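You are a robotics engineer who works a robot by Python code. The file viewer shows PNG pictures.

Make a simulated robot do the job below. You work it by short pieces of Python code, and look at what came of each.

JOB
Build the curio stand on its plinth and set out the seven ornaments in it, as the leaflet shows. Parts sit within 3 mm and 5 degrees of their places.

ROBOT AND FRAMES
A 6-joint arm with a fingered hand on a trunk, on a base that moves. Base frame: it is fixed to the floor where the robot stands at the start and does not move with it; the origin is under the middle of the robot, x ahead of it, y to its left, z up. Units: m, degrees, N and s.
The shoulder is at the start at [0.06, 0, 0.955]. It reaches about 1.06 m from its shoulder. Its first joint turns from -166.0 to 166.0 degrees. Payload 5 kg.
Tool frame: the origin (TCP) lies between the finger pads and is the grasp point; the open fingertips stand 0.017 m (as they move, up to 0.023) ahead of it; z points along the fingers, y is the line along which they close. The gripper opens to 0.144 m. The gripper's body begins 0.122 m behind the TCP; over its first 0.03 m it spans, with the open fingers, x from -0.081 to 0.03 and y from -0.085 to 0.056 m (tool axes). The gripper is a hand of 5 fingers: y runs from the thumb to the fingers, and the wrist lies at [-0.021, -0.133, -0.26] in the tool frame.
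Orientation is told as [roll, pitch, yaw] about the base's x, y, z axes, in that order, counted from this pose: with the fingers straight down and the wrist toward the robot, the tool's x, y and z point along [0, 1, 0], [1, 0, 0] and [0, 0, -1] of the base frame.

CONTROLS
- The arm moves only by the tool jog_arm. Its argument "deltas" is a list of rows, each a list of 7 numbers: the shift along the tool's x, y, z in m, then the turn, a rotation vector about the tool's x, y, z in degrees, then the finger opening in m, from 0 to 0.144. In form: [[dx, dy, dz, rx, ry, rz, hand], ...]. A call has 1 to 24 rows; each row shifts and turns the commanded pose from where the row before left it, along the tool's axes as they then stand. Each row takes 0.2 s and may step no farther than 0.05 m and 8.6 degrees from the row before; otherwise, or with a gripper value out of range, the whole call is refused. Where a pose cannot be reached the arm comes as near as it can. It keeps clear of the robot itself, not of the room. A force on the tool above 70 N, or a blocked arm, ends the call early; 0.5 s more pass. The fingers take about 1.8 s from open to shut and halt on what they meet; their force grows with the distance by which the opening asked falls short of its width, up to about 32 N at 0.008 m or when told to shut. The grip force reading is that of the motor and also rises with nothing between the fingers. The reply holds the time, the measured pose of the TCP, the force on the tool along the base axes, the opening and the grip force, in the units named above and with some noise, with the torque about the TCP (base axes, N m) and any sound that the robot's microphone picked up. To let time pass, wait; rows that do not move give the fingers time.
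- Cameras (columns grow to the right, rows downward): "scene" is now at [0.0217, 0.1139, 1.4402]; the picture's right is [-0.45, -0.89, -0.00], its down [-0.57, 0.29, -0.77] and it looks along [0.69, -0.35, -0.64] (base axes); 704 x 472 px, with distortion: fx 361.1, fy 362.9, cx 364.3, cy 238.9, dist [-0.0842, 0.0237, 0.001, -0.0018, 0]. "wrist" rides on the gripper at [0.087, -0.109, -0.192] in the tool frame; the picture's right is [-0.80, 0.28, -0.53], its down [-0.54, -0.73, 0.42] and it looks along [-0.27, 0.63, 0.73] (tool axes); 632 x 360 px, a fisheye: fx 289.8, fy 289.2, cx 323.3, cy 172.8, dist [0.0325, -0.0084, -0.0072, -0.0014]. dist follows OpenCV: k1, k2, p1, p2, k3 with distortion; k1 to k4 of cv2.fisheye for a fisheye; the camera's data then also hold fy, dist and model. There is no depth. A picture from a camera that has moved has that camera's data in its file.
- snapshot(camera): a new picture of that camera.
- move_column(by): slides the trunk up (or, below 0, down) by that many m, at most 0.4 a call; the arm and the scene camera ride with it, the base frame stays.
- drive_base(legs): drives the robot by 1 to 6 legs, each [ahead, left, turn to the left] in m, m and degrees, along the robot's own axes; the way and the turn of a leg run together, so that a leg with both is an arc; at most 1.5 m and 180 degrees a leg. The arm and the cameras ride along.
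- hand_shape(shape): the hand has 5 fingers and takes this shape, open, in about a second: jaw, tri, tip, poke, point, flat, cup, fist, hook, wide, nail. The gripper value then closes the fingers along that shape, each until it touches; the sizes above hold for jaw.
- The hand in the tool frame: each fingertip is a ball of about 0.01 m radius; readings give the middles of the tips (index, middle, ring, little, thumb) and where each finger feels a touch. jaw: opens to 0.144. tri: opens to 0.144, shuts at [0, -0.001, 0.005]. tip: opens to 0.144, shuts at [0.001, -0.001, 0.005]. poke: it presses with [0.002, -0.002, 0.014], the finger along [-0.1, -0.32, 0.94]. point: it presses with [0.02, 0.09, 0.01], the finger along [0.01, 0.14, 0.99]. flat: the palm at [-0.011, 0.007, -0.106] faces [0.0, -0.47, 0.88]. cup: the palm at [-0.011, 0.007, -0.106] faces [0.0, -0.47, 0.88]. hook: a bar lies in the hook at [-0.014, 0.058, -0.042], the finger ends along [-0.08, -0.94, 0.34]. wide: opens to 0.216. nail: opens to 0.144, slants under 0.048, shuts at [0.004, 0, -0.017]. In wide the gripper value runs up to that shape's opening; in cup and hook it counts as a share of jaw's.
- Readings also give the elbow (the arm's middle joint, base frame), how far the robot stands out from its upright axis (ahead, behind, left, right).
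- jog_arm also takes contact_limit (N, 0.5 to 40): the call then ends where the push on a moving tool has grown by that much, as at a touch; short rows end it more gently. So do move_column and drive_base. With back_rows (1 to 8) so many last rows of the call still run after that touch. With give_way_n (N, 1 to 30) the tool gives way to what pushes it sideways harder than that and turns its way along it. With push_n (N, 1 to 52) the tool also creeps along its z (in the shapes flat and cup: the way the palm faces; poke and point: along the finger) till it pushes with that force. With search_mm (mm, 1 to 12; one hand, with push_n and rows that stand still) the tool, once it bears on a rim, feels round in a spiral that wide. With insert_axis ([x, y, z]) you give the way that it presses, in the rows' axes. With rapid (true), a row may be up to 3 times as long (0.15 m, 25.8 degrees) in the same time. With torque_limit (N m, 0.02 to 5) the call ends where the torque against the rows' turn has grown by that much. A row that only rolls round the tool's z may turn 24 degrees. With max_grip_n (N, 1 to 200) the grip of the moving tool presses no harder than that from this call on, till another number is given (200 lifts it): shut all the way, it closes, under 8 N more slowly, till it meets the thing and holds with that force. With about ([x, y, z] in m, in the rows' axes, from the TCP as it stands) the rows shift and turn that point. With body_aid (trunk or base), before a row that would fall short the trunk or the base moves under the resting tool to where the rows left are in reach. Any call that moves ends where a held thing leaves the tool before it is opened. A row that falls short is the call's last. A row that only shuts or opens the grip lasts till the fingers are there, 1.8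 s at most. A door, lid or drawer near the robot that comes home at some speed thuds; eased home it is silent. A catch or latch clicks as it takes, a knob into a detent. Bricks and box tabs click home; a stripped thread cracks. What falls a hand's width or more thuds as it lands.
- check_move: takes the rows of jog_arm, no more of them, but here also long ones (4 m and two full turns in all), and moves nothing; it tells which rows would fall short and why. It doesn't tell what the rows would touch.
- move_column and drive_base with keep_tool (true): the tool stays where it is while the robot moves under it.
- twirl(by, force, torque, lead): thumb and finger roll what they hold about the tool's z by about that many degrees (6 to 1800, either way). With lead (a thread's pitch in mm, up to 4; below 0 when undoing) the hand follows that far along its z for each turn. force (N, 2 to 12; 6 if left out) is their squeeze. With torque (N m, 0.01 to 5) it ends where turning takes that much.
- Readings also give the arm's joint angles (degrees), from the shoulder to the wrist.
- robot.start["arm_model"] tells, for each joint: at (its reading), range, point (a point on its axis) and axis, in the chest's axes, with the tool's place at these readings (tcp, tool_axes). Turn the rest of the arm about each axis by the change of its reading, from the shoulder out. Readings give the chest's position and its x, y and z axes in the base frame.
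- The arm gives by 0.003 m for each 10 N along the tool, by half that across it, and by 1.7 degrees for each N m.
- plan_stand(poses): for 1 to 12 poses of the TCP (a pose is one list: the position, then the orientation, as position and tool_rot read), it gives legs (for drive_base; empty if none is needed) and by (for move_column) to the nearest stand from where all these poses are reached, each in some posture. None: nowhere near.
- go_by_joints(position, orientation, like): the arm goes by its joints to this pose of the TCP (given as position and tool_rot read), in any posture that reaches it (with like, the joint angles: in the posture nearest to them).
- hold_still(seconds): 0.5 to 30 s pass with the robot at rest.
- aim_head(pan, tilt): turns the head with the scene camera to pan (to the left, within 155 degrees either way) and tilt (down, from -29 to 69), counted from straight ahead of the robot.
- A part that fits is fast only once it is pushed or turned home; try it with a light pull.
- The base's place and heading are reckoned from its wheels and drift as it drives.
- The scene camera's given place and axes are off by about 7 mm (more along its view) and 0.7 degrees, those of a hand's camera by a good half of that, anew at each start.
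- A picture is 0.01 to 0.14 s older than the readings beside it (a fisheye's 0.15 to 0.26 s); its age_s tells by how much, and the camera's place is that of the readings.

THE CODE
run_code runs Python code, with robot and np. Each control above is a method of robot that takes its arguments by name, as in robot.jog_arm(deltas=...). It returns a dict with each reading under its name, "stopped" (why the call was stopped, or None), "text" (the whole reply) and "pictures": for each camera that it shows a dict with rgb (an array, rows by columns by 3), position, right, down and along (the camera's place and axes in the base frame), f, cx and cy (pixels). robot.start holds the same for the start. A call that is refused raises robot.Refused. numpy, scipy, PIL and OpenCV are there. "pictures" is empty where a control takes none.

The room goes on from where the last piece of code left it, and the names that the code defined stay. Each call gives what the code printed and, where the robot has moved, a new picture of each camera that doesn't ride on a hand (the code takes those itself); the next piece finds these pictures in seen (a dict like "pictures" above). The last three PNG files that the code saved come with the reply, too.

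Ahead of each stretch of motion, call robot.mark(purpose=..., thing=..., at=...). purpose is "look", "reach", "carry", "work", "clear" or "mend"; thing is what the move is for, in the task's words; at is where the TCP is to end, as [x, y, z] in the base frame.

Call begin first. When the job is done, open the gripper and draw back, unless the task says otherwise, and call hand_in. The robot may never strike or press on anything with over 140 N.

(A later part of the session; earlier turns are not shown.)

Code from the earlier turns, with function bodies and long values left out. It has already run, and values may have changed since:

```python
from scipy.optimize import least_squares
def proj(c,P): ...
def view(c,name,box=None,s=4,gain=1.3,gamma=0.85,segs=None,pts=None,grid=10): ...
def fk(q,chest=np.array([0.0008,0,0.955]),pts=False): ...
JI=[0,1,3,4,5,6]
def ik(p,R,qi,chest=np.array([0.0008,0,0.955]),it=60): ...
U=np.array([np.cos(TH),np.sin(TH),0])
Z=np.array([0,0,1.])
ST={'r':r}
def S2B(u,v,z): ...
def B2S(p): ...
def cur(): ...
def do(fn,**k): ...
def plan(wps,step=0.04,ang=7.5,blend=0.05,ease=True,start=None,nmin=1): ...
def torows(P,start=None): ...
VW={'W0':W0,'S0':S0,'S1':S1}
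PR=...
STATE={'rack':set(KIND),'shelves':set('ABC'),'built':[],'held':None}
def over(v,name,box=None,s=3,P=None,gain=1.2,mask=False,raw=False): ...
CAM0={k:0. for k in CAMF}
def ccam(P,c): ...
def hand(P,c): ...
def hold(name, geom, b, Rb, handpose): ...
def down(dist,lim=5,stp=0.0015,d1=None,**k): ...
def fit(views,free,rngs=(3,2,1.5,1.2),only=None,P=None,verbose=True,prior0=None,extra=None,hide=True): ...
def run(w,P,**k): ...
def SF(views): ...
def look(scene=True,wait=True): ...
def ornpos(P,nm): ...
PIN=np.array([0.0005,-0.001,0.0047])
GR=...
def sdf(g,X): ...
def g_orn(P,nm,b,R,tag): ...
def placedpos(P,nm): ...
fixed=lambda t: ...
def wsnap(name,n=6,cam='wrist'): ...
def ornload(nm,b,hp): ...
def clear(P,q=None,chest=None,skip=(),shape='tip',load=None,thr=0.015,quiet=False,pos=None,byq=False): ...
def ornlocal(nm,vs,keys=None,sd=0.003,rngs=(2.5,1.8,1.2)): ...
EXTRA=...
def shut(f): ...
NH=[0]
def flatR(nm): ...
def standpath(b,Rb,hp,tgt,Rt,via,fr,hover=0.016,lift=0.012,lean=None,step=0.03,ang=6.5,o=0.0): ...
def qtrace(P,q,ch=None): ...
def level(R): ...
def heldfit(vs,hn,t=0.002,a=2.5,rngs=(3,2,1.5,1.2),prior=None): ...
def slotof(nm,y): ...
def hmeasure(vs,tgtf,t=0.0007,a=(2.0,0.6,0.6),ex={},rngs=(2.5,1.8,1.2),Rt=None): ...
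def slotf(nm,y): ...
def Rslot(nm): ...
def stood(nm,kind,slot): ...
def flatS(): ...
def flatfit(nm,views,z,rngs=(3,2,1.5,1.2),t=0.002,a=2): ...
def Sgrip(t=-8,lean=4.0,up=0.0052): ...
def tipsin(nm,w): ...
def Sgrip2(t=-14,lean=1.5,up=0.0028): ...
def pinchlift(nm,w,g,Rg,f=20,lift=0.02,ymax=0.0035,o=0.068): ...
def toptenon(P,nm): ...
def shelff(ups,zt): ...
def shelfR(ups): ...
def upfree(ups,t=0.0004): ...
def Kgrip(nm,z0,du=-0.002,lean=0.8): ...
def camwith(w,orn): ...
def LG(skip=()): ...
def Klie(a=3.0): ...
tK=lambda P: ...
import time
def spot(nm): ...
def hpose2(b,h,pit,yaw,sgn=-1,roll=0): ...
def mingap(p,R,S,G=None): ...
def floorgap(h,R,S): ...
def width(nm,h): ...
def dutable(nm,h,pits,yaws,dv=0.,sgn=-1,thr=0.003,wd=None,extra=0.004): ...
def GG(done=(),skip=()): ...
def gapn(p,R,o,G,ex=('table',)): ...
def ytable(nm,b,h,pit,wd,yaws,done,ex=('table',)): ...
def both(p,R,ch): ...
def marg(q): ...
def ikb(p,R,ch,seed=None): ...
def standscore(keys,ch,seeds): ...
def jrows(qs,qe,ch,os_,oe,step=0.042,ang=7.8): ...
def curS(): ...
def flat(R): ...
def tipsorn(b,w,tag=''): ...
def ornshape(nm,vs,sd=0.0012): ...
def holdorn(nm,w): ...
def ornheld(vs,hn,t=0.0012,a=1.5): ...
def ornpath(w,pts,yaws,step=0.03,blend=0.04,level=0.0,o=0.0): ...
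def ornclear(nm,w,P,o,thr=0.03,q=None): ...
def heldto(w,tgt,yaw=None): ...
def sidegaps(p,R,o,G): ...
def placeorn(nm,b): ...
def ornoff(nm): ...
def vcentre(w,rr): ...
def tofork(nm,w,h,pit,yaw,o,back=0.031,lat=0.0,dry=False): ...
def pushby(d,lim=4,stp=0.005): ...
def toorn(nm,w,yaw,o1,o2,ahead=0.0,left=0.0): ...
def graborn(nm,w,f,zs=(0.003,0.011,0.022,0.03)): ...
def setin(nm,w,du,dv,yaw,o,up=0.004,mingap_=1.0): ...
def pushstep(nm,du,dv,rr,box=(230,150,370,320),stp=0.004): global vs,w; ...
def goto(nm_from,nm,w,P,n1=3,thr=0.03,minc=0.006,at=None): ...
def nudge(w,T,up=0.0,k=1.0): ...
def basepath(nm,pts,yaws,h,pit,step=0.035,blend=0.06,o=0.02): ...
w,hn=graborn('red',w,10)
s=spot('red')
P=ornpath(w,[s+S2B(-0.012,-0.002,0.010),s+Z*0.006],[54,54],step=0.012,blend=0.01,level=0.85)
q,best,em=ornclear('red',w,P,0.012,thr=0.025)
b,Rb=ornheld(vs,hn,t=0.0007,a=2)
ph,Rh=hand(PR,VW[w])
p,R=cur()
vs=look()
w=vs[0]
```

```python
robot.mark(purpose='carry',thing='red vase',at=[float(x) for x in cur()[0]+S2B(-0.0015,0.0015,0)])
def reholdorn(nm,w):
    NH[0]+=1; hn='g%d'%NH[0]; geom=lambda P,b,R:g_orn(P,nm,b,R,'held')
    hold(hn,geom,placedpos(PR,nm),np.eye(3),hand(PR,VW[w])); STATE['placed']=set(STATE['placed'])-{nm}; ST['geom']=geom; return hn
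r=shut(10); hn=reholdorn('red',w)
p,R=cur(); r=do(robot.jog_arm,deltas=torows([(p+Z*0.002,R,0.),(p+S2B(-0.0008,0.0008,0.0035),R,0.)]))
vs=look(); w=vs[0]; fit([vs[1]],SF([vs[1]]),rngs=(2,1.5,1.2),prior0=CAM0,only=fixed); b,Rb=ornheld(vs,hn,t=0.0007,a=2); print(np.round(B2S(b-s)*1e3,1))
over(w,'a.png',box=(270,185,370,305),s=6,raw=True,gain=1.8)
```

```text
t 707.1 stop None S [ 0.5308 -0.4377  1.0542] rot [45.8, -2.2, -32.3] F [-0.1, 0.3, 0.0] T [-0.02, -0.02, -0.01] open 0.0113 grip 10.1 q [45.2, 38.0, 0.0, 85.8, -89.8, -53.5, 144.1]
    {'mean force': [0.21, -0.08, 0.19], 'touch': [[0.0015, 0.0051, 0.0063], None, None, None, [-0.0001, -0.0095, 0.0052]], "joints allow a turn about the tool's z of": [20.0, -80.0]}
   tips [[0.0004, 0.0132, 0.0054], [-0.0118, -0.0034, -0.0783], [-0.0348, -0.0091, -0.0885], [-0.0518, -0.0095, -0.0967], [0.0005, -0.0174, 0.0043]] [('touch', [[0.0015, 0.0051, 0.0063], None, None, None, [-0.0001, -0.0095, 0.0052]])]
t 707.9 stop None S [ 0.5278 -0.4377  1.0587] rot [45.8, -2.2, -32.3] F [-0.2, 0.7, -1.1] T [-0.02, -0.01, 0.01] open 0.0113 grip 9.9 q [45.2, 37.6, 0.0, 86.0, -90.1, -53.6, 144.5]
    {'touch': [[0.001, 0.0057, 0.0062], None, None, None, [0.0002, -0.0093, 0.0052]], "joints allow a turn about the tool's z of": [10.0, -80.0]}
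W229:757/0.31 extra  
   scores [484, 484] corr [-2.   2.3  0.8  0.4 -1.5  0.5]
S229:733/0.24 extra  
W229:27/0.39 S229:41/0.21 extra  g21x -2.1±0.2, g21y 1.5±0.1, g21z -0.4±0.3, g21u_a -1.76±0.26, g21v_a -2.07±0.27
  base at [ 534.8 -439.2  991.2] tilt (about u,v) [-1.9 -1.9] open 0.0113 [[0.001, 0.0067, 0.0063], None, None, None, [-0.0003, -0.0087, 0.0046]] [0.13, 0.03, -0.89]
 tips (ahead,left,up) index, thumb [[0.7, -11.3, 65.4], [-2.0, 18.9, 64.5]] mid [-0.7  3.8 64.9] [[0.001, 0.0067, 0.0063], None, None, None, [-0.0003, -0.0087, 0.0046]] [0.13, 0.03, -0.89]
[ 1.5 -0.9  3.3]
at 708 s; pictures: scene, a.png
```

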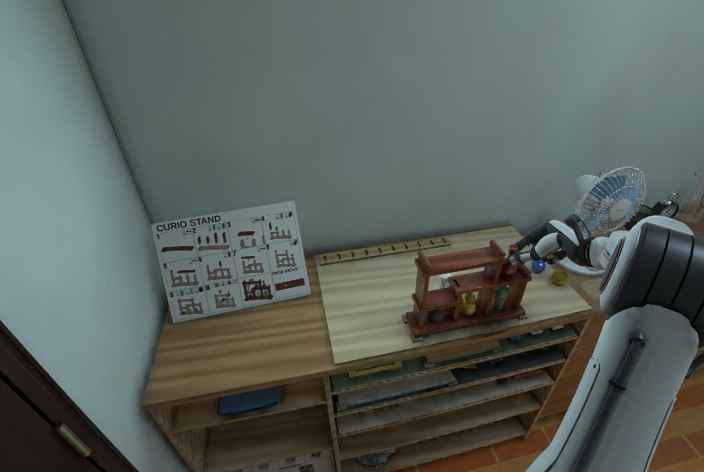

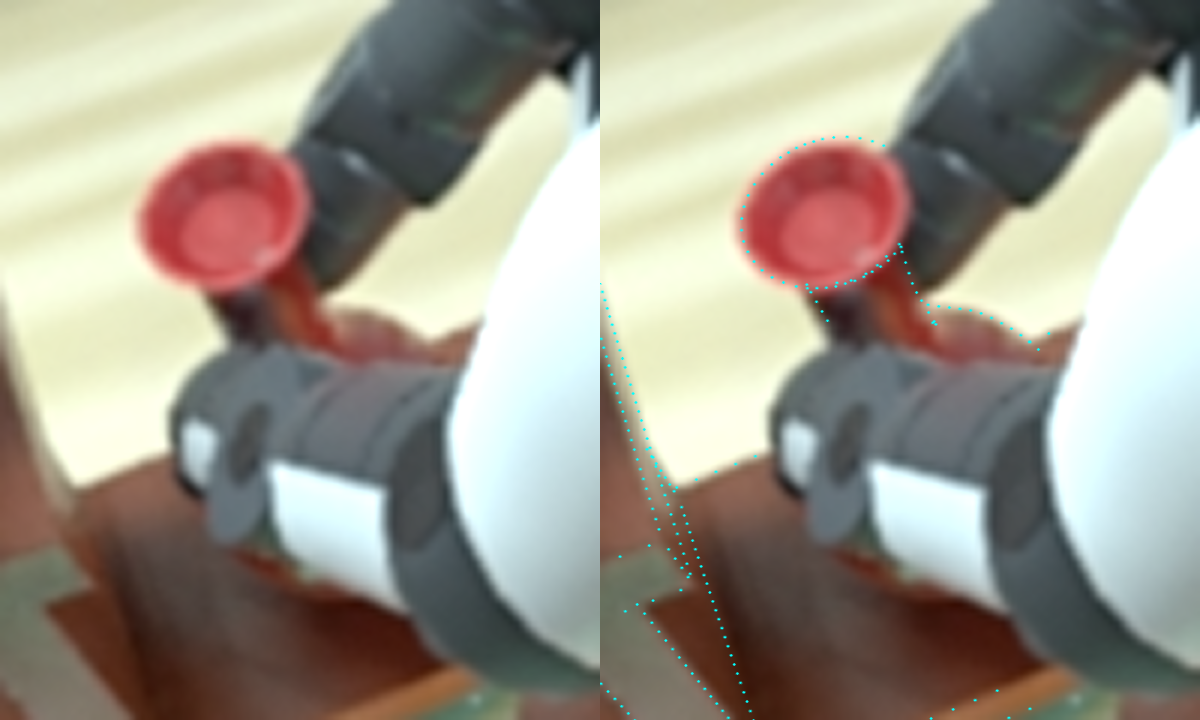

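```python
r=down(0.006,lim=1.8,stp=0.0012,d1=(-0.002,0.0012,0))
vs=look(scene=False); w=vs[0]; b,Rb=ornheld(vs,hn,t=0.0005,a=1.5); print(np.round(B2S(b-s)*1e3,1))
if abs(B2S(b-s)[2])<0.0015:
    p,R=cur(); robot.mark(purpose='clear',thing='red vase',at=[float(x) for x in p-flat(R)*0.06]); r=do(robot.jog_arm,deltas=torows([(p,R,0.018),(p,R,0.025)])); ST['o']=0.025
    placeorn('red',b)
    vs=look(); w=vs[0]; fit([vs[1]],SF([vs[1]]),rngs=(2,1.5,1.2),prior0=CAM0,only=fixed); ornlocal('red',vs); print(np.round(ornoff('red')*1e3,1),ST['r']['opening']); T=tipsorn(placedpos(PR,'red'),w)
over(w,'a.png',box=(270,185,370,305),s=6,raw=True,gain=1.8)
```

```text
t 710.4 stop stopped in row 7: the force on the tool changed by as much as was asked; the commanded pose now lies on the row's line, as far along as the tool got S [ 0.5279 -0.4378  1.0543] rot [45.9, -2.3, -32.2] F [0.5, -0.8, 1.7] T [0.02, -0.01, -0.03] open 0.0114 grip 10.1 q [45.3, 37.7, 0.0, 86.3, -89.6, -53.5, 143.8]
    {'touch': [[0.0014, 0.0065, 0.0063], None, None, None, [-0.0005, -0.0088, 0.0046]], "joints allow a turn about the tool's z of": [20.0, -80.0], 'stopped in row 7': "the force on the tool changed by as much as was asked; the commanded pose now lies on the row's line, as far along as the tool got"}
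    moved [ 0.1 -0.1 -4.5]
W230:769/0.30 extra  
   scores [491, 491] corr [-3.4  1.5  0.   0.6 -0.6  1.8]
W230:35/0.61 extra  g21x -2.0±0.2, g21y 2.0±0.1, g21z -0.4±0.2, g21u_a -1.01±0.43, g21v_a -1.74±0.47
  base at [ 533.1 -437.5  987.4] tilt (about u,v) [-1.1 -1.6] open 0.0114 [[0.0014, 0.0061, 0.0056], None, None, None, [0.0002, -0.0089, 0.005]] [-0.01, -0.26, 1.76]
 tips (ahead,left,up) index, thumb [[-0.3, -12.4, 65.5], [-3.0, 17.8, 64.5]] mid [-1.6  2.7 65. ] [[0.0014, 0.0061, 0.0056], None, None, None, [0.0002, -0.0089, 0.005]] [-0.01, -0.26, 1.76]
[-0.2  0.9 -0.6]
t 712.8 stop None S [ 0.5263 -0.4362  1.0556] rot [45.9, -2.3, -32.2] F [0.0, 0.8, -0.2] T [-0.02, -0.04, 0.02] open 0.0244 grip 0.1 q [45.3, 37.6, 0.0, 86.5, -89.6, -53.5, 143.6]
    {'mean force': [-0.08, -0.13, 0.38], "joints allow a turn about the tool's z of": [20.0, -80.0]}
W231:772/0.29 extra  
   scores [493, 493] corr [-2.   1.9  0.1 -1.  -0.3  1.2]
S231:729/0.24 extra  
W231:45/0.68 S231:43/0.27 extra  redx -0.2±0.1, redy -0.9±0.1
[-0.5  0.1  0.1] 0.0244
 tips (ahead,left,up) index, thumb [[-0.1, -20.8, 64.1], [-2.8, 25.6, 63.7]] mid [-1.5  2.4 63.9] None [-0.11, -0.2, 0.64]
at 713 s; pictures: scene, a.png
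```

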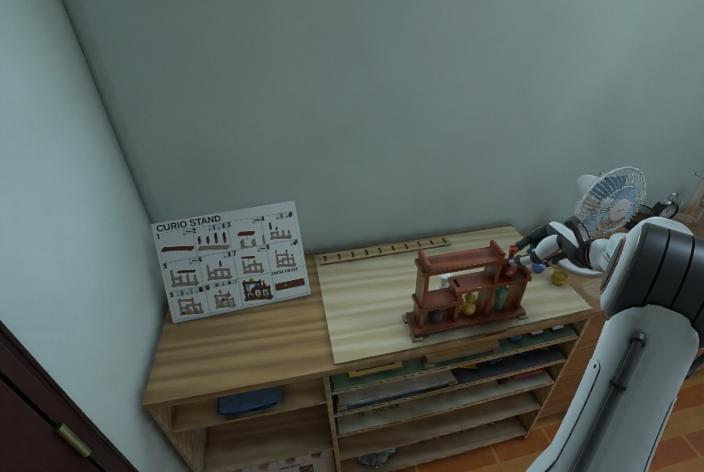

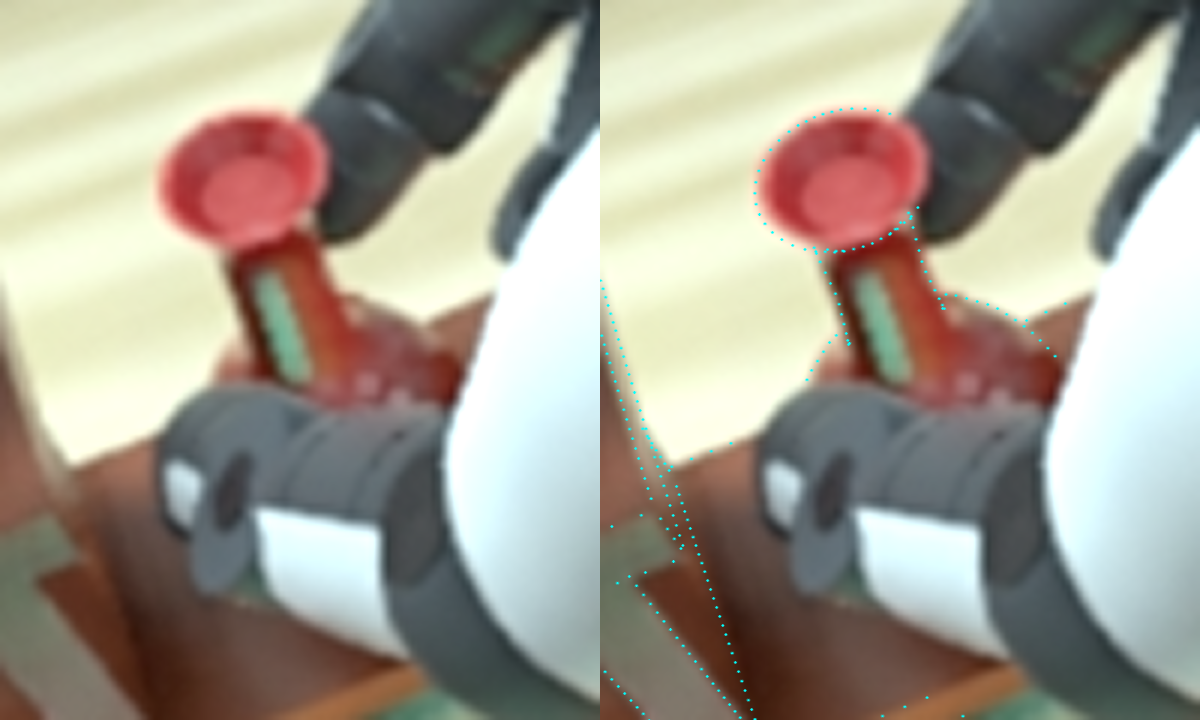

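```python
def posn(done,skip=()): return {n:(spot(n) if n in done else ornpos(PR,n)) for n in GR if n not in skip}
D4=('black','green','gourd','red')
ph,Rh=hand(PR,VW[w]); f=flat(Rh); ST['o']=0.025
Pw=[(ph-f*0.004,Rh,0.025)]+plan([(ph-f*0.05+Z*0.004,Rh,0.025),(ph-f*0.11+Z*0.01,Rh,0.03)],start=(ph-f*0.004,Rh),step=0.03,blend=0.02)
qw,_,_=clear(Pw,thr=0.03)
def poses(keys,step=0.04,blend=0.05,o=0.06):
    """keys: (pinch point, pitch, yaw)"""
    wps=[]
    for (x0,p0,y0),(x1,p1,y1) in zip(keys,keys[1:]):
        m=max(1,int(np.ceil(max(abs(y1-y0),abs(p1-p0))/25)))
        for a in np.arange(1,m+1)/m: wps.append(hpose2(x0+(x1-x0)*a,0,p0+(p1-p0)*a,y0+(y1-y0)*a)+(o,))
    so=ST['o']; ST['o']=o; P=plan(wps,step=step,blend=blend,start=hpose2(keys[0][0],0,*keys[0][1:])); ST['o']=so; return P
def fy(y): return S2B(np.cos(np.radians(y)),np.sin(np.radians(y)),0)
for S2 in ([-0.05,-0.47],[-0.07,-0.45]):
    ch=np.array([S2[0],S2[1],1.157]); p1,R1=fk(qw,ch); print('stand',S2,'hand after drive',np.round(B2S(p1),3))
    clear([(qw,0.03)],chest=ch,byq=True,thr=0.15)
    gd=ornpos(PR,'gold')+Z*0.02
    for yg in (-10,0):
        K=[(p1+R1@PIN,46,53),(S2B(0.50,-0.78,0.95),52,20),(gd-fy(yg)*0.045+Z*0.025,36,yg),(gd,33,yg)]
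        q,_,_=clear(poses(K),qw,ch,thr=0.03,pos=posn(D4))
        sg=spot('gold')+Z*0.02
        K=[(gd+Z*0.03,33,yg),(S2B(0.46,-0.66,1.0),33,yg),(S2B(0.44,-0.45,1.125),33,yg),(sg+Z*0.03-U*0.06,33,5),(sg+Z*0.01,33,5)]
        st=hpose2(gd,0,33,yg); ld=ornload('gold',ornpos(PR,'gold'),st)
        q,_,_=clear(poses(K,o=0.049),q,ch,thr=0.03,pos=posn(D4,('gold',)),load=ld)
```

```text
n 6 ik err 0.0000 q end [ 55  42   0  77 -93 -64 150] q4 77..85 q5 -93..-90 q6 -64..-53 q7 144..149 max step 2 | index/red 5@0, thumb/red 10@0, thumb/yA 12@0, thumb/yM 19@0, thumb/yMt 23@0, thumb/yK3b 25@0, thumb/yK3 26@0
stand [-0.05, -0.47] hand after drive [ 0.524 -0.95   1.064]
n 1 ik err 0.0000 q end [ 55  42   0  77 -93 -64 150] q4 77..77 q5 -93..-93 q6 -64..-64 q7 149..149 max step 0 | index/fan 91@0, middle/fan 118@0, palm/fan 120@0, thumb/fan 134@0, ring/fan 136@0
n 12 ik err 0.0000 q end [  4  40   0 110  99 -44  16] q4 82..133 q5 -92..98 q6 -61..-39 q7 15..149 max step 23 | thumb/table 6@11, thumb/gold 6@11, index/gold 7@11, index/table 8@11, middle/gold 19@11, thumb/blue 27@11, little/table 30@11
n 17 ik err 0.0000 q end [-42  13   0 108 149 -79   2] q4 108..136 q5 102..152 q6 -84..-43 q7 0..11 max step 7 | load/yA 9@16, thumb/yA 16@16, index/yA 18@16
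n 11 ik err 0.0000 q end [  7  38   0 114  80 -36  20] q4 82..132 q5 -92..79 q6 -61..-36 q7 19..149 max step 26 | thumb/table 6@10, thumb/gold 6@10, index/gold 7@10, index/table 8@10, middle/gold 19@10, little/table 30@10
n 17 ik err 0.0000 q end [-42  13   0 108 149 -79   2] q4 108..140 q5 84..151 q6 -83..-35 q7 -8..13 max step 10 | load/yA 9@16, thumb/yA 16@16, index/yA 18@16
stand [-0.07, -0.45] hand after drive [ 0.506 -0.928  1.064]
n 1 ik err 0.0000 q end [ 55  42   0  77 -93 -64 150] q4 77..77 q5 -93..-93 q6 -64..-64 q7 149..149 max step 0 | index/fan 109@0, middle/fan 137@0, palm/fan 138@0
n 12 ik err 0.0000 q end [  6  42   0 106  99 -42  12] q4 82..128 q5 -92..99 q6 -60..-36 q7 11..149 max step 23 | thumb/table 6@11, thumb/gold 6@11, index/gold 7@11, index/table 8@11, middle/gold 19@11, thumb/blue 27@11, little/table 30@11
n 17 ik err 0.0000 q end [-39  14   0 108 147 -76  -1] q4 107..133 q5 103..150 q6 -81..-42 q7 -1..7 max step 7 | load/yA 9@16, thumb/yA 16@16, index/yA 18@16
n 10 ik err 0.0000 q end [  9  40   0 110  81 -35  15] q4 82..127 q5 -92..80 q6 -60..-34 q7 15..148 max step 28 | thumb/table 6@9, thumb/gold 6@9, index/gold 7@9, index/table 8@9, middle/gold 19@9, little/table 30@9
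n 17 ik err 0.0000 q end [-39  14   0 108 147 -76  -1] q4 107..137 q5 85..149 q6 -79..-33 q7 -10..9 max step 9 | load/yA 9@16, thumb/yA 16@16, index/yA 18@16
at 713 s; pictures: none, as the robot has not moved
```

```python
D5=D4+('gold',); D6=D5+('blue',)
for S2 in ([-0.05,-0.47],[-0.07,-0.45],[-0.04,-0.52]):
    ch=np.array([S2[0],S2[1],1.157]); print('stand',S2)
    sg=spot('gold')+Z*0.02; q=ikb(*hpose2(sg,0,33,5),ch,[-40,13,0,108,149,-79,2])
    bl=ornpos(PR,'blue')+Z*0.027; yb=12
    K=[(sg,33,5),(sg-fy(5)*0.075+Z*0.025,33,5),(S2B(0.44,-0.55,1.06),45,5),(S2B(0.53,-0.70,0.92),48,yb),(bl-fy(yb)*0.045+Z*0.01,48,yb),(bl,48,yb)]
    q,_,_=clear(poses(K),q,ch,thr=0.03,pos=posn(D5))
    sb=spot('blue')+Z*0.027+S2B(-0.021,0.006,0)
    K=[(bl+Z*0.03,48,yb),(S2B(0.46,-0.66,0.96),48,0),(S2B(0.44,-0.36,1.03),48,-15),(sb-fy(-15)*0.03+Z*0.007,48,-15),(sb+Z*0.003,48,-15)]
    ld=ornload('blue',ornpos(PR,'blue'),hpose2(bl,0,48,yb))
    q,_,_=clear(poses(K,o=0.047),q,ch,thr=0.03,pos=posn(D5,('blue',)),load=ld)
    fk_=spot('blue')+Z*0.022-fy(-16)*0.028
    q,_,_=clear([hpose2(fk_,0,48,-16)+(0.012,)],q,ch,thr=0.03,pos=posn(D5,('blue',)))
    gu=ornpos(PR,'gu')+Z*0.054; yu=122
    K=[(fk_,48,-16),(fk_-U*0.07+Z*0.01,52,-10),(S2B(0.45,-0.60,1.03),62,20),(S2B(0.62,-0.66,0.99),66,70),(S2B(0.72,-0.50,0.94),66,110),(gu-fy(yu)*0.05+Z*0.01,66,yu),(gu,66,yu)]
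    q,_,_=clear(poses(K,o=0.04),q,ch,thr=0.05,pos=posn(D6))
    su=spot('gu')+Z*0.054
    K=[(gu+Z*0.02,66,yu),(S2B(0.72,-0.47,0.95),66,112),(S2B(0.64,-0.64,0.98),66,70),(S2B(0.45,-0.60,1.01),66,22),(S2B(0.43,-0.29,1.015),66,22),(su-fy(22)*0.05+Z*0.008,66,22),(su+Z*0.003,66,22)]
    ld=ornload('gu',ornpos(PR,'gu'),hpose2(gu,0,66,yu))
    q,_,_=clear(poses(K,o=0.022),q,ch,thr=0.04,pos=posn(D6,('gu',)),load=ld)
```

```text
stand [-0.05, -0.47]
n 19 ik err 0.0520 q end [  9  44   0 112  39 -41  59] q4 111..147 q5 27..150 q6 -81..-38 q7 3..67 max step 17 | thumb/blue 8@18, index/blue 8@18, index/gold 11@0, little/table 11@18, thumb/gold 11@0, thumb/yA 12@0, thumb/table 13@18, index/yA 14@0, index/table 15@18, middle/blue 23@18, ring/table 24@18
n 16 ik err 0.0296 q end [-46  26   0 113 145 -87  44] q4 112..147 q5 41..146 q6 -87..-39 q7 43..59 max step 14 | thumb/yA 2@15, load/yB 2@15, index/yM 5@15, thumb/yB 15@15, index/yA 16@15, load/yA 17@14, index/yB 18@15, thumb/gold 23@15, thumb/ySt 25@15, load/yM 26@15, index/yMb 27@15, index/yK3 27@15, load/ySt 28@15, load/yS 28@14, middle/yA 29@15, thumb/yS 29@15, index/yMt 29@15
n 1 ik err 0.0000 q end [-46  27   0 113 146 -87  45] q4 112..112 q5 145..145 q6 -87..-87 q7 45..45 max step 0 | thumb/yB 7@0, index/yB 10@0, thumb/yA 13@0, index/yM 22@0, index/yA 23@0, thumb/ySt 24@0, thumb/yS 26@0
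n 27 ik err 0.2335 q end [  5  77   0  50 -77 -97 158] q4 13..147 q5 -77..144 q6 -107..-49 q7 47..172 max step 28 | wristjoint/fan -15@19, forearm/fan -14@19, wrist/fan -14@19, little/table 8@26, thumb/gu 10@26, index/gu 11@26, thumb/yB 12@0, thumb/blue 19@0, index/yM 21@0, palm/table 22@26, index/yB 23@0, index/blue 24@0, thumb/yS 25@0, thumb/yA 26@0, thumb/ySt 28@0, ring/table 29@26, middle/gu 29@26, palm/fan 31@15, thumb/plinth 35@26, index/yA 38@0, index/y3 39@0, index/yMb 40@0, thumb/table 40@26, little/fan 40@15, ring/gu 43@26, index/table 43@26, index/y3t 45@0, thumb/gold 45@0, forearm/yK4i 47@26, forearm/yB 48@26, thumb/y3 48@26, thumb/y2 48@26, forearm/yK4 49@26, ring/fan 49@15, thumb/gourd 50@26, index/yK3 50@0
n 28 ik err 0.5747 q end [  10  118    0    2  -68 -103  172] q4 2..50 q5 -77..-62 q6 -115..-97 q7 160..172 max step 25 | wristjoint/table -115@27, forearm/table -100@27, wrist/fan -2@5, load/yC 2@27, index/yA 6@27, thumb/yU 9@27, index/yB 9@26, ring/yB 13@27, load/yB 13@25, middle/yB 15@27, load/yS 16@25, index/blue 17@27, load/yA 17@25, ring/yS 19@27, index/ySt 22@26, load/ySb 23@26, load/table 24@0, palm/yA 25@27, load/yU 25@27, index/yS 25@26, index/gold 26@27, load/y2t 26@26, load/ySt 26@26, load/y2 27@25, wristjoint/fan 28@4, forearm/fan 29@4, middle/yS 29@27, load/yUb 29@27, ring/ySt 29@27, thumb/yA 30@27, middle/yA 30@27, middle/ySt 30@27, middle/blue 32@27, little/table 32@0, load/y1t 32@27, load/y1 33@27, little/yB 35@27, load/yUt 36@27, load/gold 36@26, little/yS 37@27, ring/yC 38@27, palm/gold 39@27
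stand [-0.07, -0.45]
n 19 ik err 0.0130 q end [ 11  46   0 108  37 -38  57] q4 107..147 q5 24..148 q6 -78..-36 q7 0..66 max step 17 | thumb/blue 8@18, index/blue 8@18, index/gold 11@0, little/table 11@18, thumb/gold 11@0, thumb/yA 12@0, thumb/table 13@18, index/yA 14@0, index/table 15@18, middle/blue 23@18, ring/table 24@18
n 16 ik err 0.0000 q end [-42  26   0 113 142 -84  42] q4 112..146 q5 39..143 q6 -85..-36 q7 41..58 max step 14 | thumb/yA 2@15, load/yB 2@15, index/yM 5@15, thumb/yB 15@15, index/yA 16@15, load/yA 17@14, index/yB 18@15, thumb/gold 23@15, thumb/ySt 25@15, load/yM 26@15, index/yMb 27@15, index/yK3 27@15, load/ySt 28@15, load/yS 28@14, middle/yA 29@15, thumb/yS 29@15, index/yMt 29@15
n 1 ik err 0.0000 q end [-43  27   0 113 143 -85  43] q4 112..112 q5 142..142 q6 -84..-84 q7 43..43 max step 0 | thumb/yB 7@0, index/yB 10@0, thumb/yA 13@0, index/yM 22@0, index/yA 23@0, thumb/ySt 24@0, thumb/yS 26@0
n 27 ik err 0.1519 q end [   6   83    0   39  -77 -100  165] q4 15..147 q5 -77..141 q6 -107..-52 q7 45..172 max step 32 | wristjoint/fan -14@19, wrist/fan -14@19, forearm/fan -13@19, little/table 8@26, thumb/gu 10@26, index/gu 11@26, thumb/yB 12@0, thumb/blue 19@0, index/yM 21@0, palm/table 22@26, index/yB 23@0, index/blue 24@0, thumb/yS 25@0, thumb/yA 26@0, thumb/ySt 28@0, ring/table 29@26, middle/gu 29@26, palm/fan 31@15, thumb/plinth 35@26, index/yA 38@0, index/y3 39@0, forearm/yK4i 39@26, index/yMb 40@0, forearm/yB 40@26, thumb/table 40@26, little/fan 40@15, forearm/yK4 42@26, ring/gu 43@26, index/table 43@26, index/y3t 45@0, thumb/gold 45@0, thumb/y3 48@26, thumb/y2 48@26, ring/fan 49@15, thumb/gourd 50@26, index/yK3 50@0
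n 28 ik err 0.5619 q end [  12  118    0    2  -68 -103  172] q4 2..38 q5 -77..-62 q6 -113..-101 q7 167..172 max step 25 | wristjoint/table -115@27, forearm/table -100@27, wrist/fan -2@5, wristjoint/fan -0@5, forearm/fan 1@5, load/yC 2@27, index/yA 6@27, thumb/yU 9@27, index/yB 9@26, ring/yB 13@27, load/yB 13@25, middle/yB 15@27, load/yS 16@25, index/blue 17@27, load/yA 17@25, ring/yS 19@27, index/ySt 22@26, load/ySb 23@26, load/table 24@0, palm/yA 25@27, load/yU 25@27, index/yS 25@26, index/gold 26@27, load/y2t 26@26, load/ySt 26@26, load/y2 27@25, middle/yS 29@27, load/yUb 29@27, ring/ySt 29@27, thumb/yA 30@27, middle/yA 30@27, middle/ySt 30@27, middle/blue 32@27, little/table 32@0, load/y1t 32@27, load/y1 33@27, little/yB 35@27, load/yUt 36@27, load/gold 36@26, little/yS 37@27, ring/yC 38@27, palm/gold 39@27
stand [-0.04, -0.52]
n 19 ik err 0.0520 q end [  3  42   0 115  47 -44  58] q4 105..147 q5 36..154 q6 -86..-43 q7 7..66 max step 15 | thumb/blue 8@18, index/blue 8@18, index/gold 11@0, little/table 11@18, thumb/gold 11@0, thumb/yA 12@0, thumb/table 13@18, index/yA 14@0, index/table 15@18, middle/blue 23@18, ring/table 24@18
n 16 ik err 0.0296 q end [-50  29   0 107 150 -92  45] q4 106..147 q5 49..152 q6 -92..-42 q7 45..58 max step 14 | thumb/yA 2@15, load/yB 2@15, index/yM 5@15, thumb/yB 15@15, index/yA 16@15, load/yA 17@14, index/yB 18@15, thumb/gold 23@15, thumb/ySt 25@15, load/yM 26@15, index/yMb 27@15, index/yK3 27@15, load/ySt 28@15, load/yS 28@14, middle/yA 29@15, thumb/yS 29@15, index/yMt 29@15
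n 1 ik err 0.0000 q end [-51  30   0 106 152 -92  47] q4 106..106 q5 151..151 q6 -92..-92 q7 46..46 max step 0 | thumb/yB 7@0, index/yB 10@0, thumb/yA 13@0, index/yM 22@0, index/yA 23@0, thumb/ySt 24@0, thumb/yS 26@0
n 27 ik err 0.2620 q end [  1  74   0  56 -77 -92 154] q4 31..147 q5 -77..150 q6 -100..-52 q7 49..171 max step 33 | wristjoint/fan -15@19, forearm/fan -14@19, wrist/fan -14@19, little/table 8@26, thumb/gu 10@26, index/gu 11@26, thumb/yB 12@0, thumb/blue 19@0, index/yM 21@0, palm/table 22@26, index/yB 23@0, index/blue 24@0, thumb/yS 25@0, thumb/yA 26@0, thumb/ySt 28@0, ring/table 29@26, middle/gu 29@26, palm/fan 31@15, thumb/plinth 35@26, index/yA 38@0, index/y3 39@0, index/yMb 40@0, thumb/table 40@26, little/fan 40@15, ring/gu 43@26, index/table 43@26, index/y3t 45@0, thumb/gold 45@0, thumb/y3 48@26, thumb/y2 48@26, ring/fan 49@15, thumb/gourd 50@26, index/yK3 50@0
n 28 ik err 0.3455 q end [-53  29   0 126  96 -74  70] q4 37..147 q5 -77..101 q6 -97..-62 q7 69..169 max step 18 | wristjoint/fan -3@5, forearm/fan -2@5, wrist/fan -2@5, load/yC 2@27, index/yA 6@27, thumb/yU 9@27, index/yB 9@26, ring/yB 13@27, load/yB 13@25, middle/yB 15@27, load/yS 16@25, index/blue 17@27, load/yA 17@25, ring/yS 19@27, index/ySt 22@26, load/ySb 23@26, load/table 24@0, palm/yA 25@27, load/yU 25@27, index/yS 25@26, index/gold 26@27, load/y2t 26@26, load/ySt 26@26, load/y2 27@25, middle/yS 29@27, load/yUb 29@27, ring/ySt 29@27, thumb/yA 30@27, middle/yA 30@27, middle/ySt 30@27, middle/blue 32@27, little/table 32@0, load/y1t 32@27, load/y1 33@27, little/yB 35@27, load/yUt 36@27, load/gold 36@26, little/yS 37@27, ring/yC 38@27, palm/gold 39@27
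at 713 s; pictures: none, as the robot has not moved
```

```python
view(VW['S222'],'a.png',box=(540,150,700,300),s=6,gain=1.3)
view(VW['W225'],'b.png',box=(430,0,632,170),s=5,gain=1.2)
view(VW['S160'],'c.png',box=(520,100,704,270),s=5,gain=1.3)
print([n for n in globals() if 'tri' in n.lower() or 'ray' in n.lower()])
```

```text
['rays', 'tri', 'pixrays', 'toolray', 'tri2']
at 713 s; pictures: a.png, b.png, c.png
```

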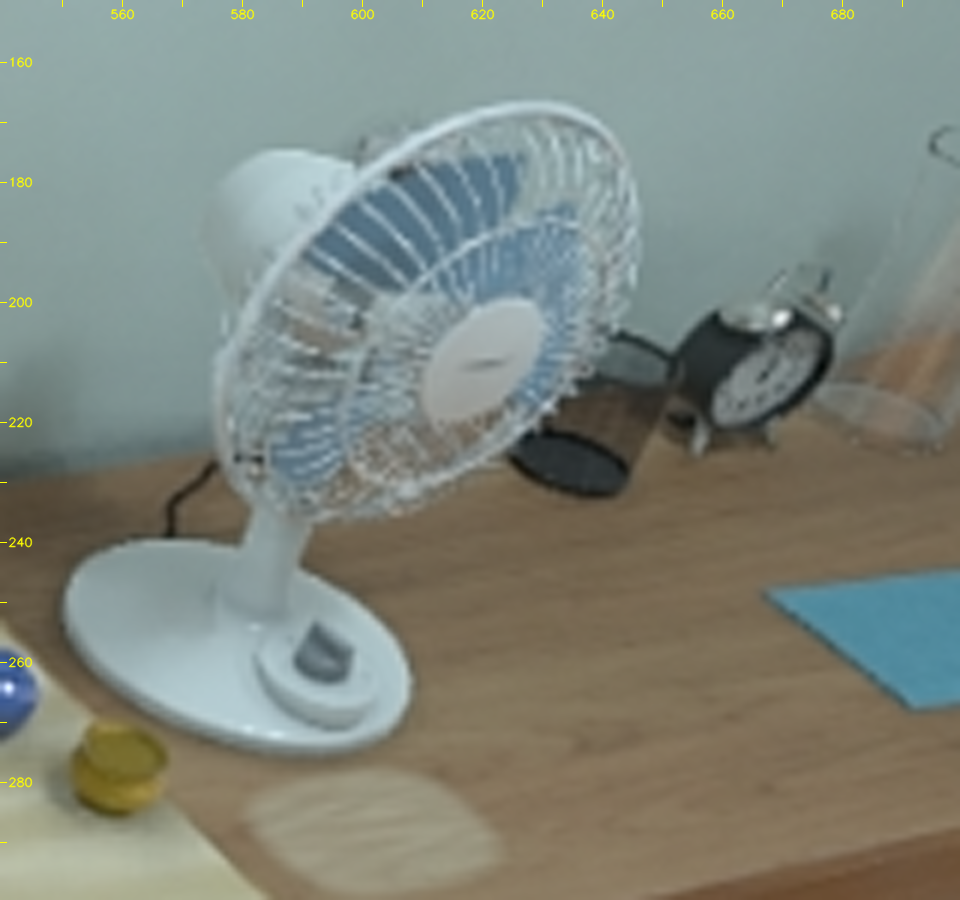

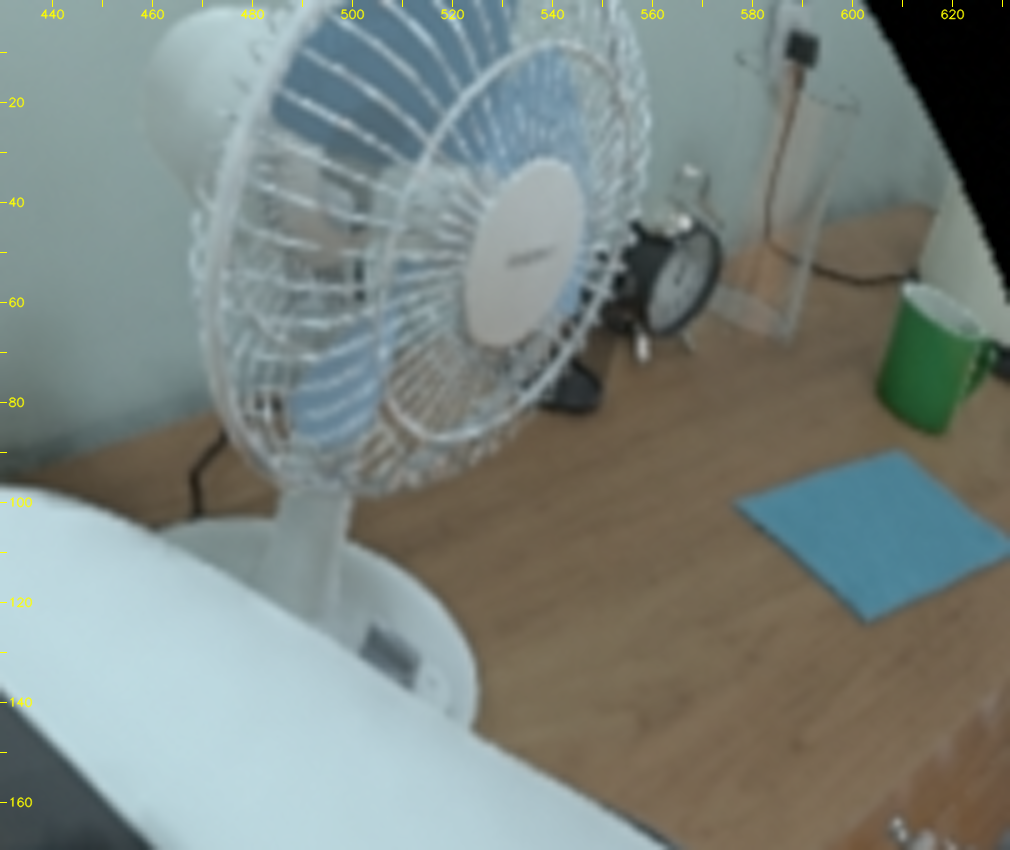

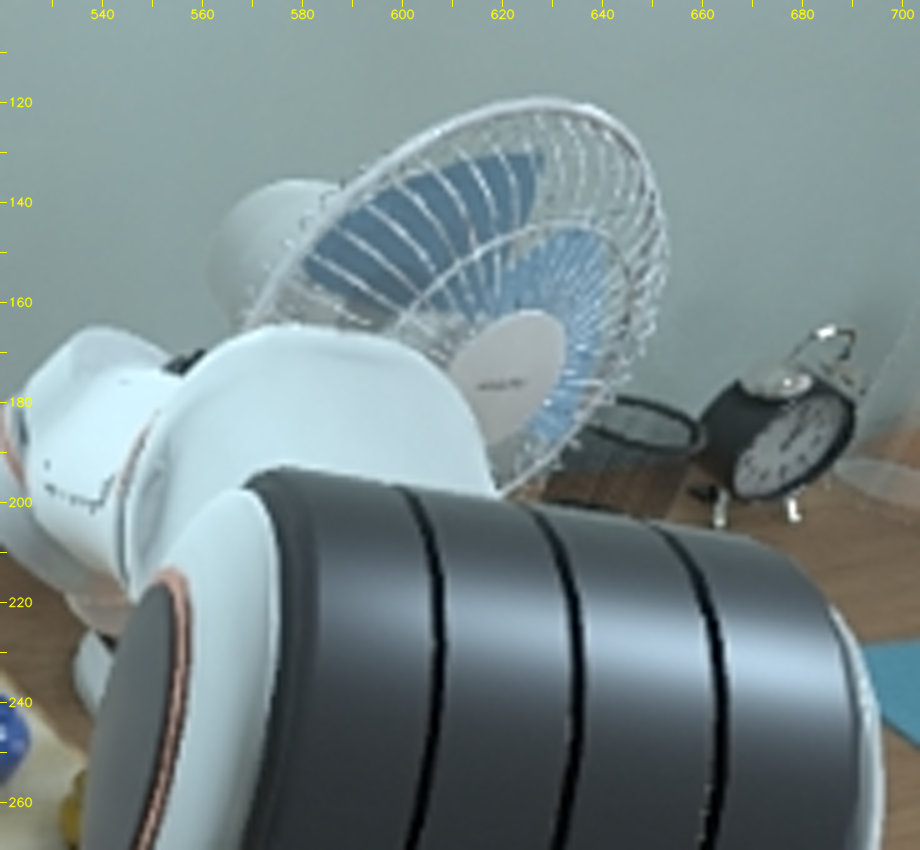

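```python
cams={k:ccam(PR,VW[k]) for k in ('S222','W225','S160')}
def tri3(obs):
    r_=least_squares(lambda x:np.concatenate([proj(cams[k],x)[0]-uv for k,uv in obs]),S2B(0.7,-0.9,1.0)); return r_.x,r_.fun
hub,e=tri3([('S222',(620.3,210.3)),('W225',(535,51)),('S160',(619.5,176.3))]); print('hub',np.round(B2S(hub),3),np.round(e,1))
knob,e=tri3([('S222',(593.5,257)),('W225',(507.5,129))]); print('knob',np.round(B2S(knob),3),np.round(e,1))
rim={'S222':[(628,167.5),(645,185),(600,178.5),(585,195),(576.5,215),(580,231),(638,170.5)],'W225':[(471.5,65),(474,40),(483,17),(495,1),(475,85)],'S160':[(627,120),(600,131),(580,149),(645,128)]}
def fr(x):
    c_=x[:3]; n=np.array([np.cos(x[3])*np.cos(x[4]),np.sin(x[3])*np.cos(x[4]),np.sin(x[4])]); a=np.cross(n,Z); a/=np.linalg.norm(a); b_=np.cross(n,a); A=np.linspace(0,6.283,721)
    X=c_+x[5]*(np.cos(A)[:,None]*a+np.sin(A)[:,None]*b_); out=[]
    for k,L in rim.items():
        uv=proj(cams[k],X); out+=[np.linalg.norm(uv-np.array(l),axis=1).min() for l in L]
    d=hub-c_; return np.r_[out,300*(d-n*(d@n))]
r_=least_squares(fr,np.r_[hub+U*0.04,np.radians(190),0,0.1],diff_step=1e-3,x_scale=[.01,.01,.01,.1,.1,.01]); x=r_.x; print(np.round(B2S(x[:3]),3),np.degrees(x[3:5]),x[5],np.round(r_.fun,1))
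FANC=x
```

```text
hub [ 0.664 -0.928  1.049] [-0.2  0.1  0.  -0.1  0.1  0.1]
knob [ 0.686 -0.931  0.837] [ 0.7 -0.2 -0.5  0.2]
[ 0.708 -0.927  1.049] [185.4469  -1.6303] 0.13111132824183216 [ 0.8  0.6  1.7  1.   0.1  0.3  0.   0.3  0.4  0.2  2.4  0.3  0.7  0.2  0.4  0.8  0.  -0.1  0.3]
at 713 s; pictures: none, as the robot has not moved
```

```python
if 'sdf_old' not in globals():
    sdf_old=sdf
    def sdf(g,X):
        if g[0]!='disc': return sdf_old(g,X)
        d=X-g[1]; a=d@g[2]; rho=np.linalg.norm(d-a[:,None]*g[2],axis=1); return np.hypot(np.maximum(rho-g[3][0],0),np.maximum(np.abs(a)-g[3][1],0))
    EXTRA.append(('disc',FANC[:3],-U,(0.132,0.04),'fancage',0))
ld=ornload('gu',ornpos(PR,'gu'),hpose2(ornpos(PR,'gu')+Z*0.054,0,66,122))
for S2 in ([-0.05,-0.47],[-0.02,-0.5]):
  ch=np.array([S2[0],S2[1],1.157])
  for yu in (116,122):
    gu=ornpos(PR,'gu')+Z*0.054; su=spot('gu')+Z*0.054
    ld=ornload('gu',ornpos(PR,'gu'),hpose2(gu,0,66,yu))
    K=[(gu+Z*0.01,66,yu),(gu+S2B(0.02,-0.01,0.08),66,yu-4),(gu+S2B(0.03,-0.02,0.2),66,yu-14),(S2B(0.64,-0.32,1.2),66,yu-35),(S2B(0.48,-0.27,1.21),66,45),(S2B(0.43,-0.265,1.10),66,22),(S2B(0.445,-0.27,1.012),66,22),(su-fy(22)*0.055+Z*0.008,66,22)]
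    q=ikb(*hpose2(gu,0,66,yu),ch,[0,70,0,60,-77,-90,150]); print(S2,yu,np.round(q))
    Pq=poses(K,o=0.03); clear(Pq,q,ch,thr=0.045,pos=posn(D6,('gu',)),load=ld)
print(np.round(qtrace(Pq,q,ch)[:,JI]).astype(int).tolist())
```

```text
[-0.05, -0.47] 116 [  5.  71.   0.  62. -76. -90. 150.]
n 20 ik err 0.0351 q end [-51  21   0 140  91 -75  77] q4 63..147 q5 -75..100 q6 -89..-21 q7 39..155 max step 51 | load/yC 9@19, load/yB 12@19, index/yB 12@19, load/yS 16@19, load/yA 17@19, index/yS 26@19, load/y2 27@19, index/ySt 28@19, load/table 29@0, load/ySb 29@19, load/ySt 30@19, index/blue 31@19, load/y2t 32@19, index/yA 32@19, load/gold 36@13, little/table 37@0, thumb/yU 38@19, wristjoint/yB 42@0, thumb/yB 44@19
[-0.05, -0.47] 122 [  5.  77.   0.  50. -77. -97. 158.]
n 21 ik err 0.0349 q end [-51  21   0 140  91 -75  77] q4 53..147 q5 -77..100 q6 -96..-20 q7 39..161 max step 49 | load/yC 10@20, load/yB 12@20, index/yB 12@20, load/yS 16@20, load/yA 17@20, index/yS 26@20, load/y2 27@20, index/ySt 28@20, load/table 28@0, load/ySb 29@20, load/ySt 31@20, index/blue 31@20, load/y2t 32@20, index/yA 32@20, load/gold 36@14, little/table 36@0, thumb/yU 38@20, thumb/yB 44@20
[-0.02, -0.5] 116 [  3.  67.   0.  72. -74. -86. 144.]
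n 20 ik err 0.0262 q end [-58  21   0 139 100 -78  77] q4 73..147 q5 -74..109 q6 -85..-20 q7 37..151 max step 46 | load/yC 9@19, load/yB 12@19, index/yB 12@19, load/yS 16@19, load/yA 17@19, index/yS 26@19, load/y2 27@19, index/ySt 28@19, load/table 29@0, load/ySb 29@19, load/ySt 30@19, index/blue 31@19, load/y2t 32@19, index/yA 32@19, load/gold 36@13, little/table 37@0, thumb/yU 38@19, wristjoint/yB 42@0, thumb/yB 44@19
[-0.02, -0.5] 122 [  3.  71.   0.  63. -77. -92. 150.]
n 21 ik err 0.0268 q end [-58  21   0 139 100 -78  77] q4 64..147 q5 -76..109 q6 -92..-20 q7 37..156 max step 48 | load/yC 10@20, load/yB 12@20, index/yB 12@20, load/yS 16@20, load/yA 17@20, index/yS 26@20, load/y2 27@20, index/ySt 28@20, load/table 28@0, load/ySb 29@20, load/ySt 31@20, index/blue 31@20, load/y2t 32@20, index/yA 32@20, load/gold 36@14, little/table 36@0, thumb/yU 38@20, thumb/yB 44@20
[[3, 67, 65, -77, -92, 152], [3, 63, 67, -76, -91, 154], [4, 58, 71, -76, -89, 155], [4, 53, 75, -76, -87, 156], [4, 47, 80, -76, -84, 156], [4, 39, 87, -75, -78, 155], [4, 30, 96, -73, -71, 154], [3, 21, 105, -71, -63, 152], [1, 12, 114, -68, -54, 147], [-3, 3, 124, -60, -44, 139], [-8, -5, 133, -48, -34, 128], [-15, -12, 140, -25, -24, 107], [-25, -19, 145, 23, -21, 65], [-36, -21, 147, 66, -32, 37], [-47, -19, 147, 85, -49, 37], [-56, -12, 147, 97, -64, 48], [-62, -2, 147, 107, -75, 59], [-64, 6, 146, 110, -79, 67], [-63, 14, 145, 106, -79, 75], [-60, 20, 142, 102, -79, 78], [-58, 21, 139, 100, -78, 77]]
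at 713 s; pictures: none, as the robot has not moved
```

```python
gd=ornpos(PR,'gold')+Z*0.02; sg=spot('gold')+Z*0.02; bl=ornpos(PR,'blue')+Z*0.027; sb=spot('blue')+Z*0.027+S2B(-0.022,0.006,0); fk_=spot('blue')+Z*0.022-fy(-16)*0.028
gu=ornpos(PR,'gu')+Z*0.054; su=spot('gu')+Z*0.054; yu=117
R_gold=[(gd,33,-5),(gd+Z*0.03,33,-5),(S2B(0.49,-0.65,1.02),33,-5),(S2B(0.455,-0.47,1.13),33,-3),(sg+Z*0.03-U*0.06,33,0),(sg,33,0)]
R_tb=[(sg,33,0),(sg-U*0.07+Z*0.03,33,0),(S2B(0.46,-0.50,1.12),36,0),(S2B(0.51,-0.67,0.99),44,3),(bl-fy(10)*0.06+Z*0.015,48,10),(bl,48,10)]
R_blue=[(bl,48,10),(bl+Z*0.03,48,10),(S2B(0.50,-0.655,0.97),48,0),(S2B(0.452,-0.52,1.015),48,-10),(S2B(0.452,-0.33,1.025),48,-15),(sb,48,-15),(fk_,48,-16)]
R_gu=[(gu,66,yu),(gu+S2B(0.02,-0.01,0.08),66,yu-3),(gu+S2B(0.03,-0.02,0.2),66,yu-12),(S2B(0.66,-0.31,1.2),66,yu-40),(S2B(0.57,-0.24,1.22),66,35),(S2B(0.445,-0.22,1.18),66,10),(S2B(0.44,-0.255,1.03),66,18),(su-fy(22)*0.055+Z*0.008,66,22),(su,66,22)]
PP={k:poses(R_,step=0.06) for k,R_ in (('gold',R_gold),('tb',R_tb),('blue',R_blue),('gu',R_gu))}
def jm(P,q,ch):
    m=99; em=0; m6=99
    for p,R,o in P:
        q,e=ik(p,R,q,ch,40); em=max(em,e); m=min(m,marg(q)); m6=min(m6,-q[5])
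    return '%3d/%2d'%(m if em<1e-3 else -1,m6)
t0=time.time()
for x in (-0.02,-0.05,-0.08,-0.11):
    for y in (-0.42,-0.47,-0.52):
        ch=np.array([x,y,1.157]); row=[]
        for k,sd in (('gold',[5,40,0,110,90,-40,15]),('tb',[-40,13,0,108,149,-79,2]),('blue',[10,44,0,110,40,-40,58]),('gu',[0,70,0,60,-77,-90,150])):
            q=ikb(*PP[k][0][:2],ch,sd); row.append(k+' '+(jm(PP[k],q,ch) if q is not None else ' none'))
        print(x,y,' | '.join(row))
print(time.time()-t0)
```

```text
-0.02 -0.42 gold   7/35 | tb   1/31 | blue  -1/39 | gu  -1/21
-0.02 -0.47 gold   7/39 | tb   1/37 | blue  -1/42 | gu   2/20
-0.02 -0.52 gold   4/43 | tb   1/41 | blue  -1/44 | gu  10/21
-0.05 -0.42 gold  12/35 | tb   6/31 | blue   0/36 | gu  -1/21
-0.05 -0.47 gold   9/39 | tb   6/36 | blue   2/39 | gu   5/20
-0.05 -0.52 gold   5/43 | tb   5/41 | blue   4/41 | gu  12/20
-0.08 -0.42 gold  14/35 | tb  11/31 | blue   5/33 | gu   1/20
-0.08 -0.47 gold  10/39 | tb  10/36 | blue   7/36 | gu   8/19
-0.08 -0.52 gold   7/43 | tb   7/40 | blue   8/39 | gu  10/19
-0.11 -0.42 gold  15/35 | tb  15/31 | blue  10/31 | gu  none
-0.11 -0.47 gold  11/39 | tb  11/35 | blue  12/34 | gu   1/18
-0.11 -0.52 gold   8/43 | tb   8/38 | blue  13/36 | gu   3/18
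1.8046481609344482
at 713 s; pictures: none, as the robot has not moved
```

```python
r=run(w,Pw)
x,y,hd=r['robot x, y, heading']; dx,dy=-0.08-x,-0.49-y; a=np.radians(hd)
robot.mark(purpose='reach',thing='gold pot',at=[float(x) for x in hpose2(gd,0,33,-5)[0]])
r=do(robot.drive_base,legs=[[dx*np.cos(a)+dy*np.sin(a),-dx*np.sin(a)+dy*np.cos(a),0]]); print(r['robot x, y, heading'],r['chest position'])
ST['r']=robot.hold_still(seconds=0.5); c=wsnap('S232a',cam='scene')
over('S232a','b.png',s=2)
```

```text
t 715.0 stop None S [ 0.4578 -0.5217  1.064 ] rot [45.9, -2.2, -32.3] F [-0.5, 0.3, 0.3] T [-0.03, 0.02, 0.01] open 0.0283 grip 0.1 q [55.0, 41.5, 0.0, 78.5, -92.7, -64.4, 149.0]
    {"joints allow a turn about the tool's z of": [10.0, -60.0]}
t 717.7 stop None S [ 0.4948 -0.9542  1.0639] rot [45.8, -2.4, -32.2] F [0.2, -0.5, -0.2] T [-0.02, 0.04, -0.03] open 0.0283 grip 0.1 q [55.0, 41.4, 0.0, 78.6, -92.7, -64.4, 149.0]
[-0.0779, -0.4804, 0.1] [-0.0776, -0.4824, 1.1582]
at 718 s; pictures: scene, b.png
```

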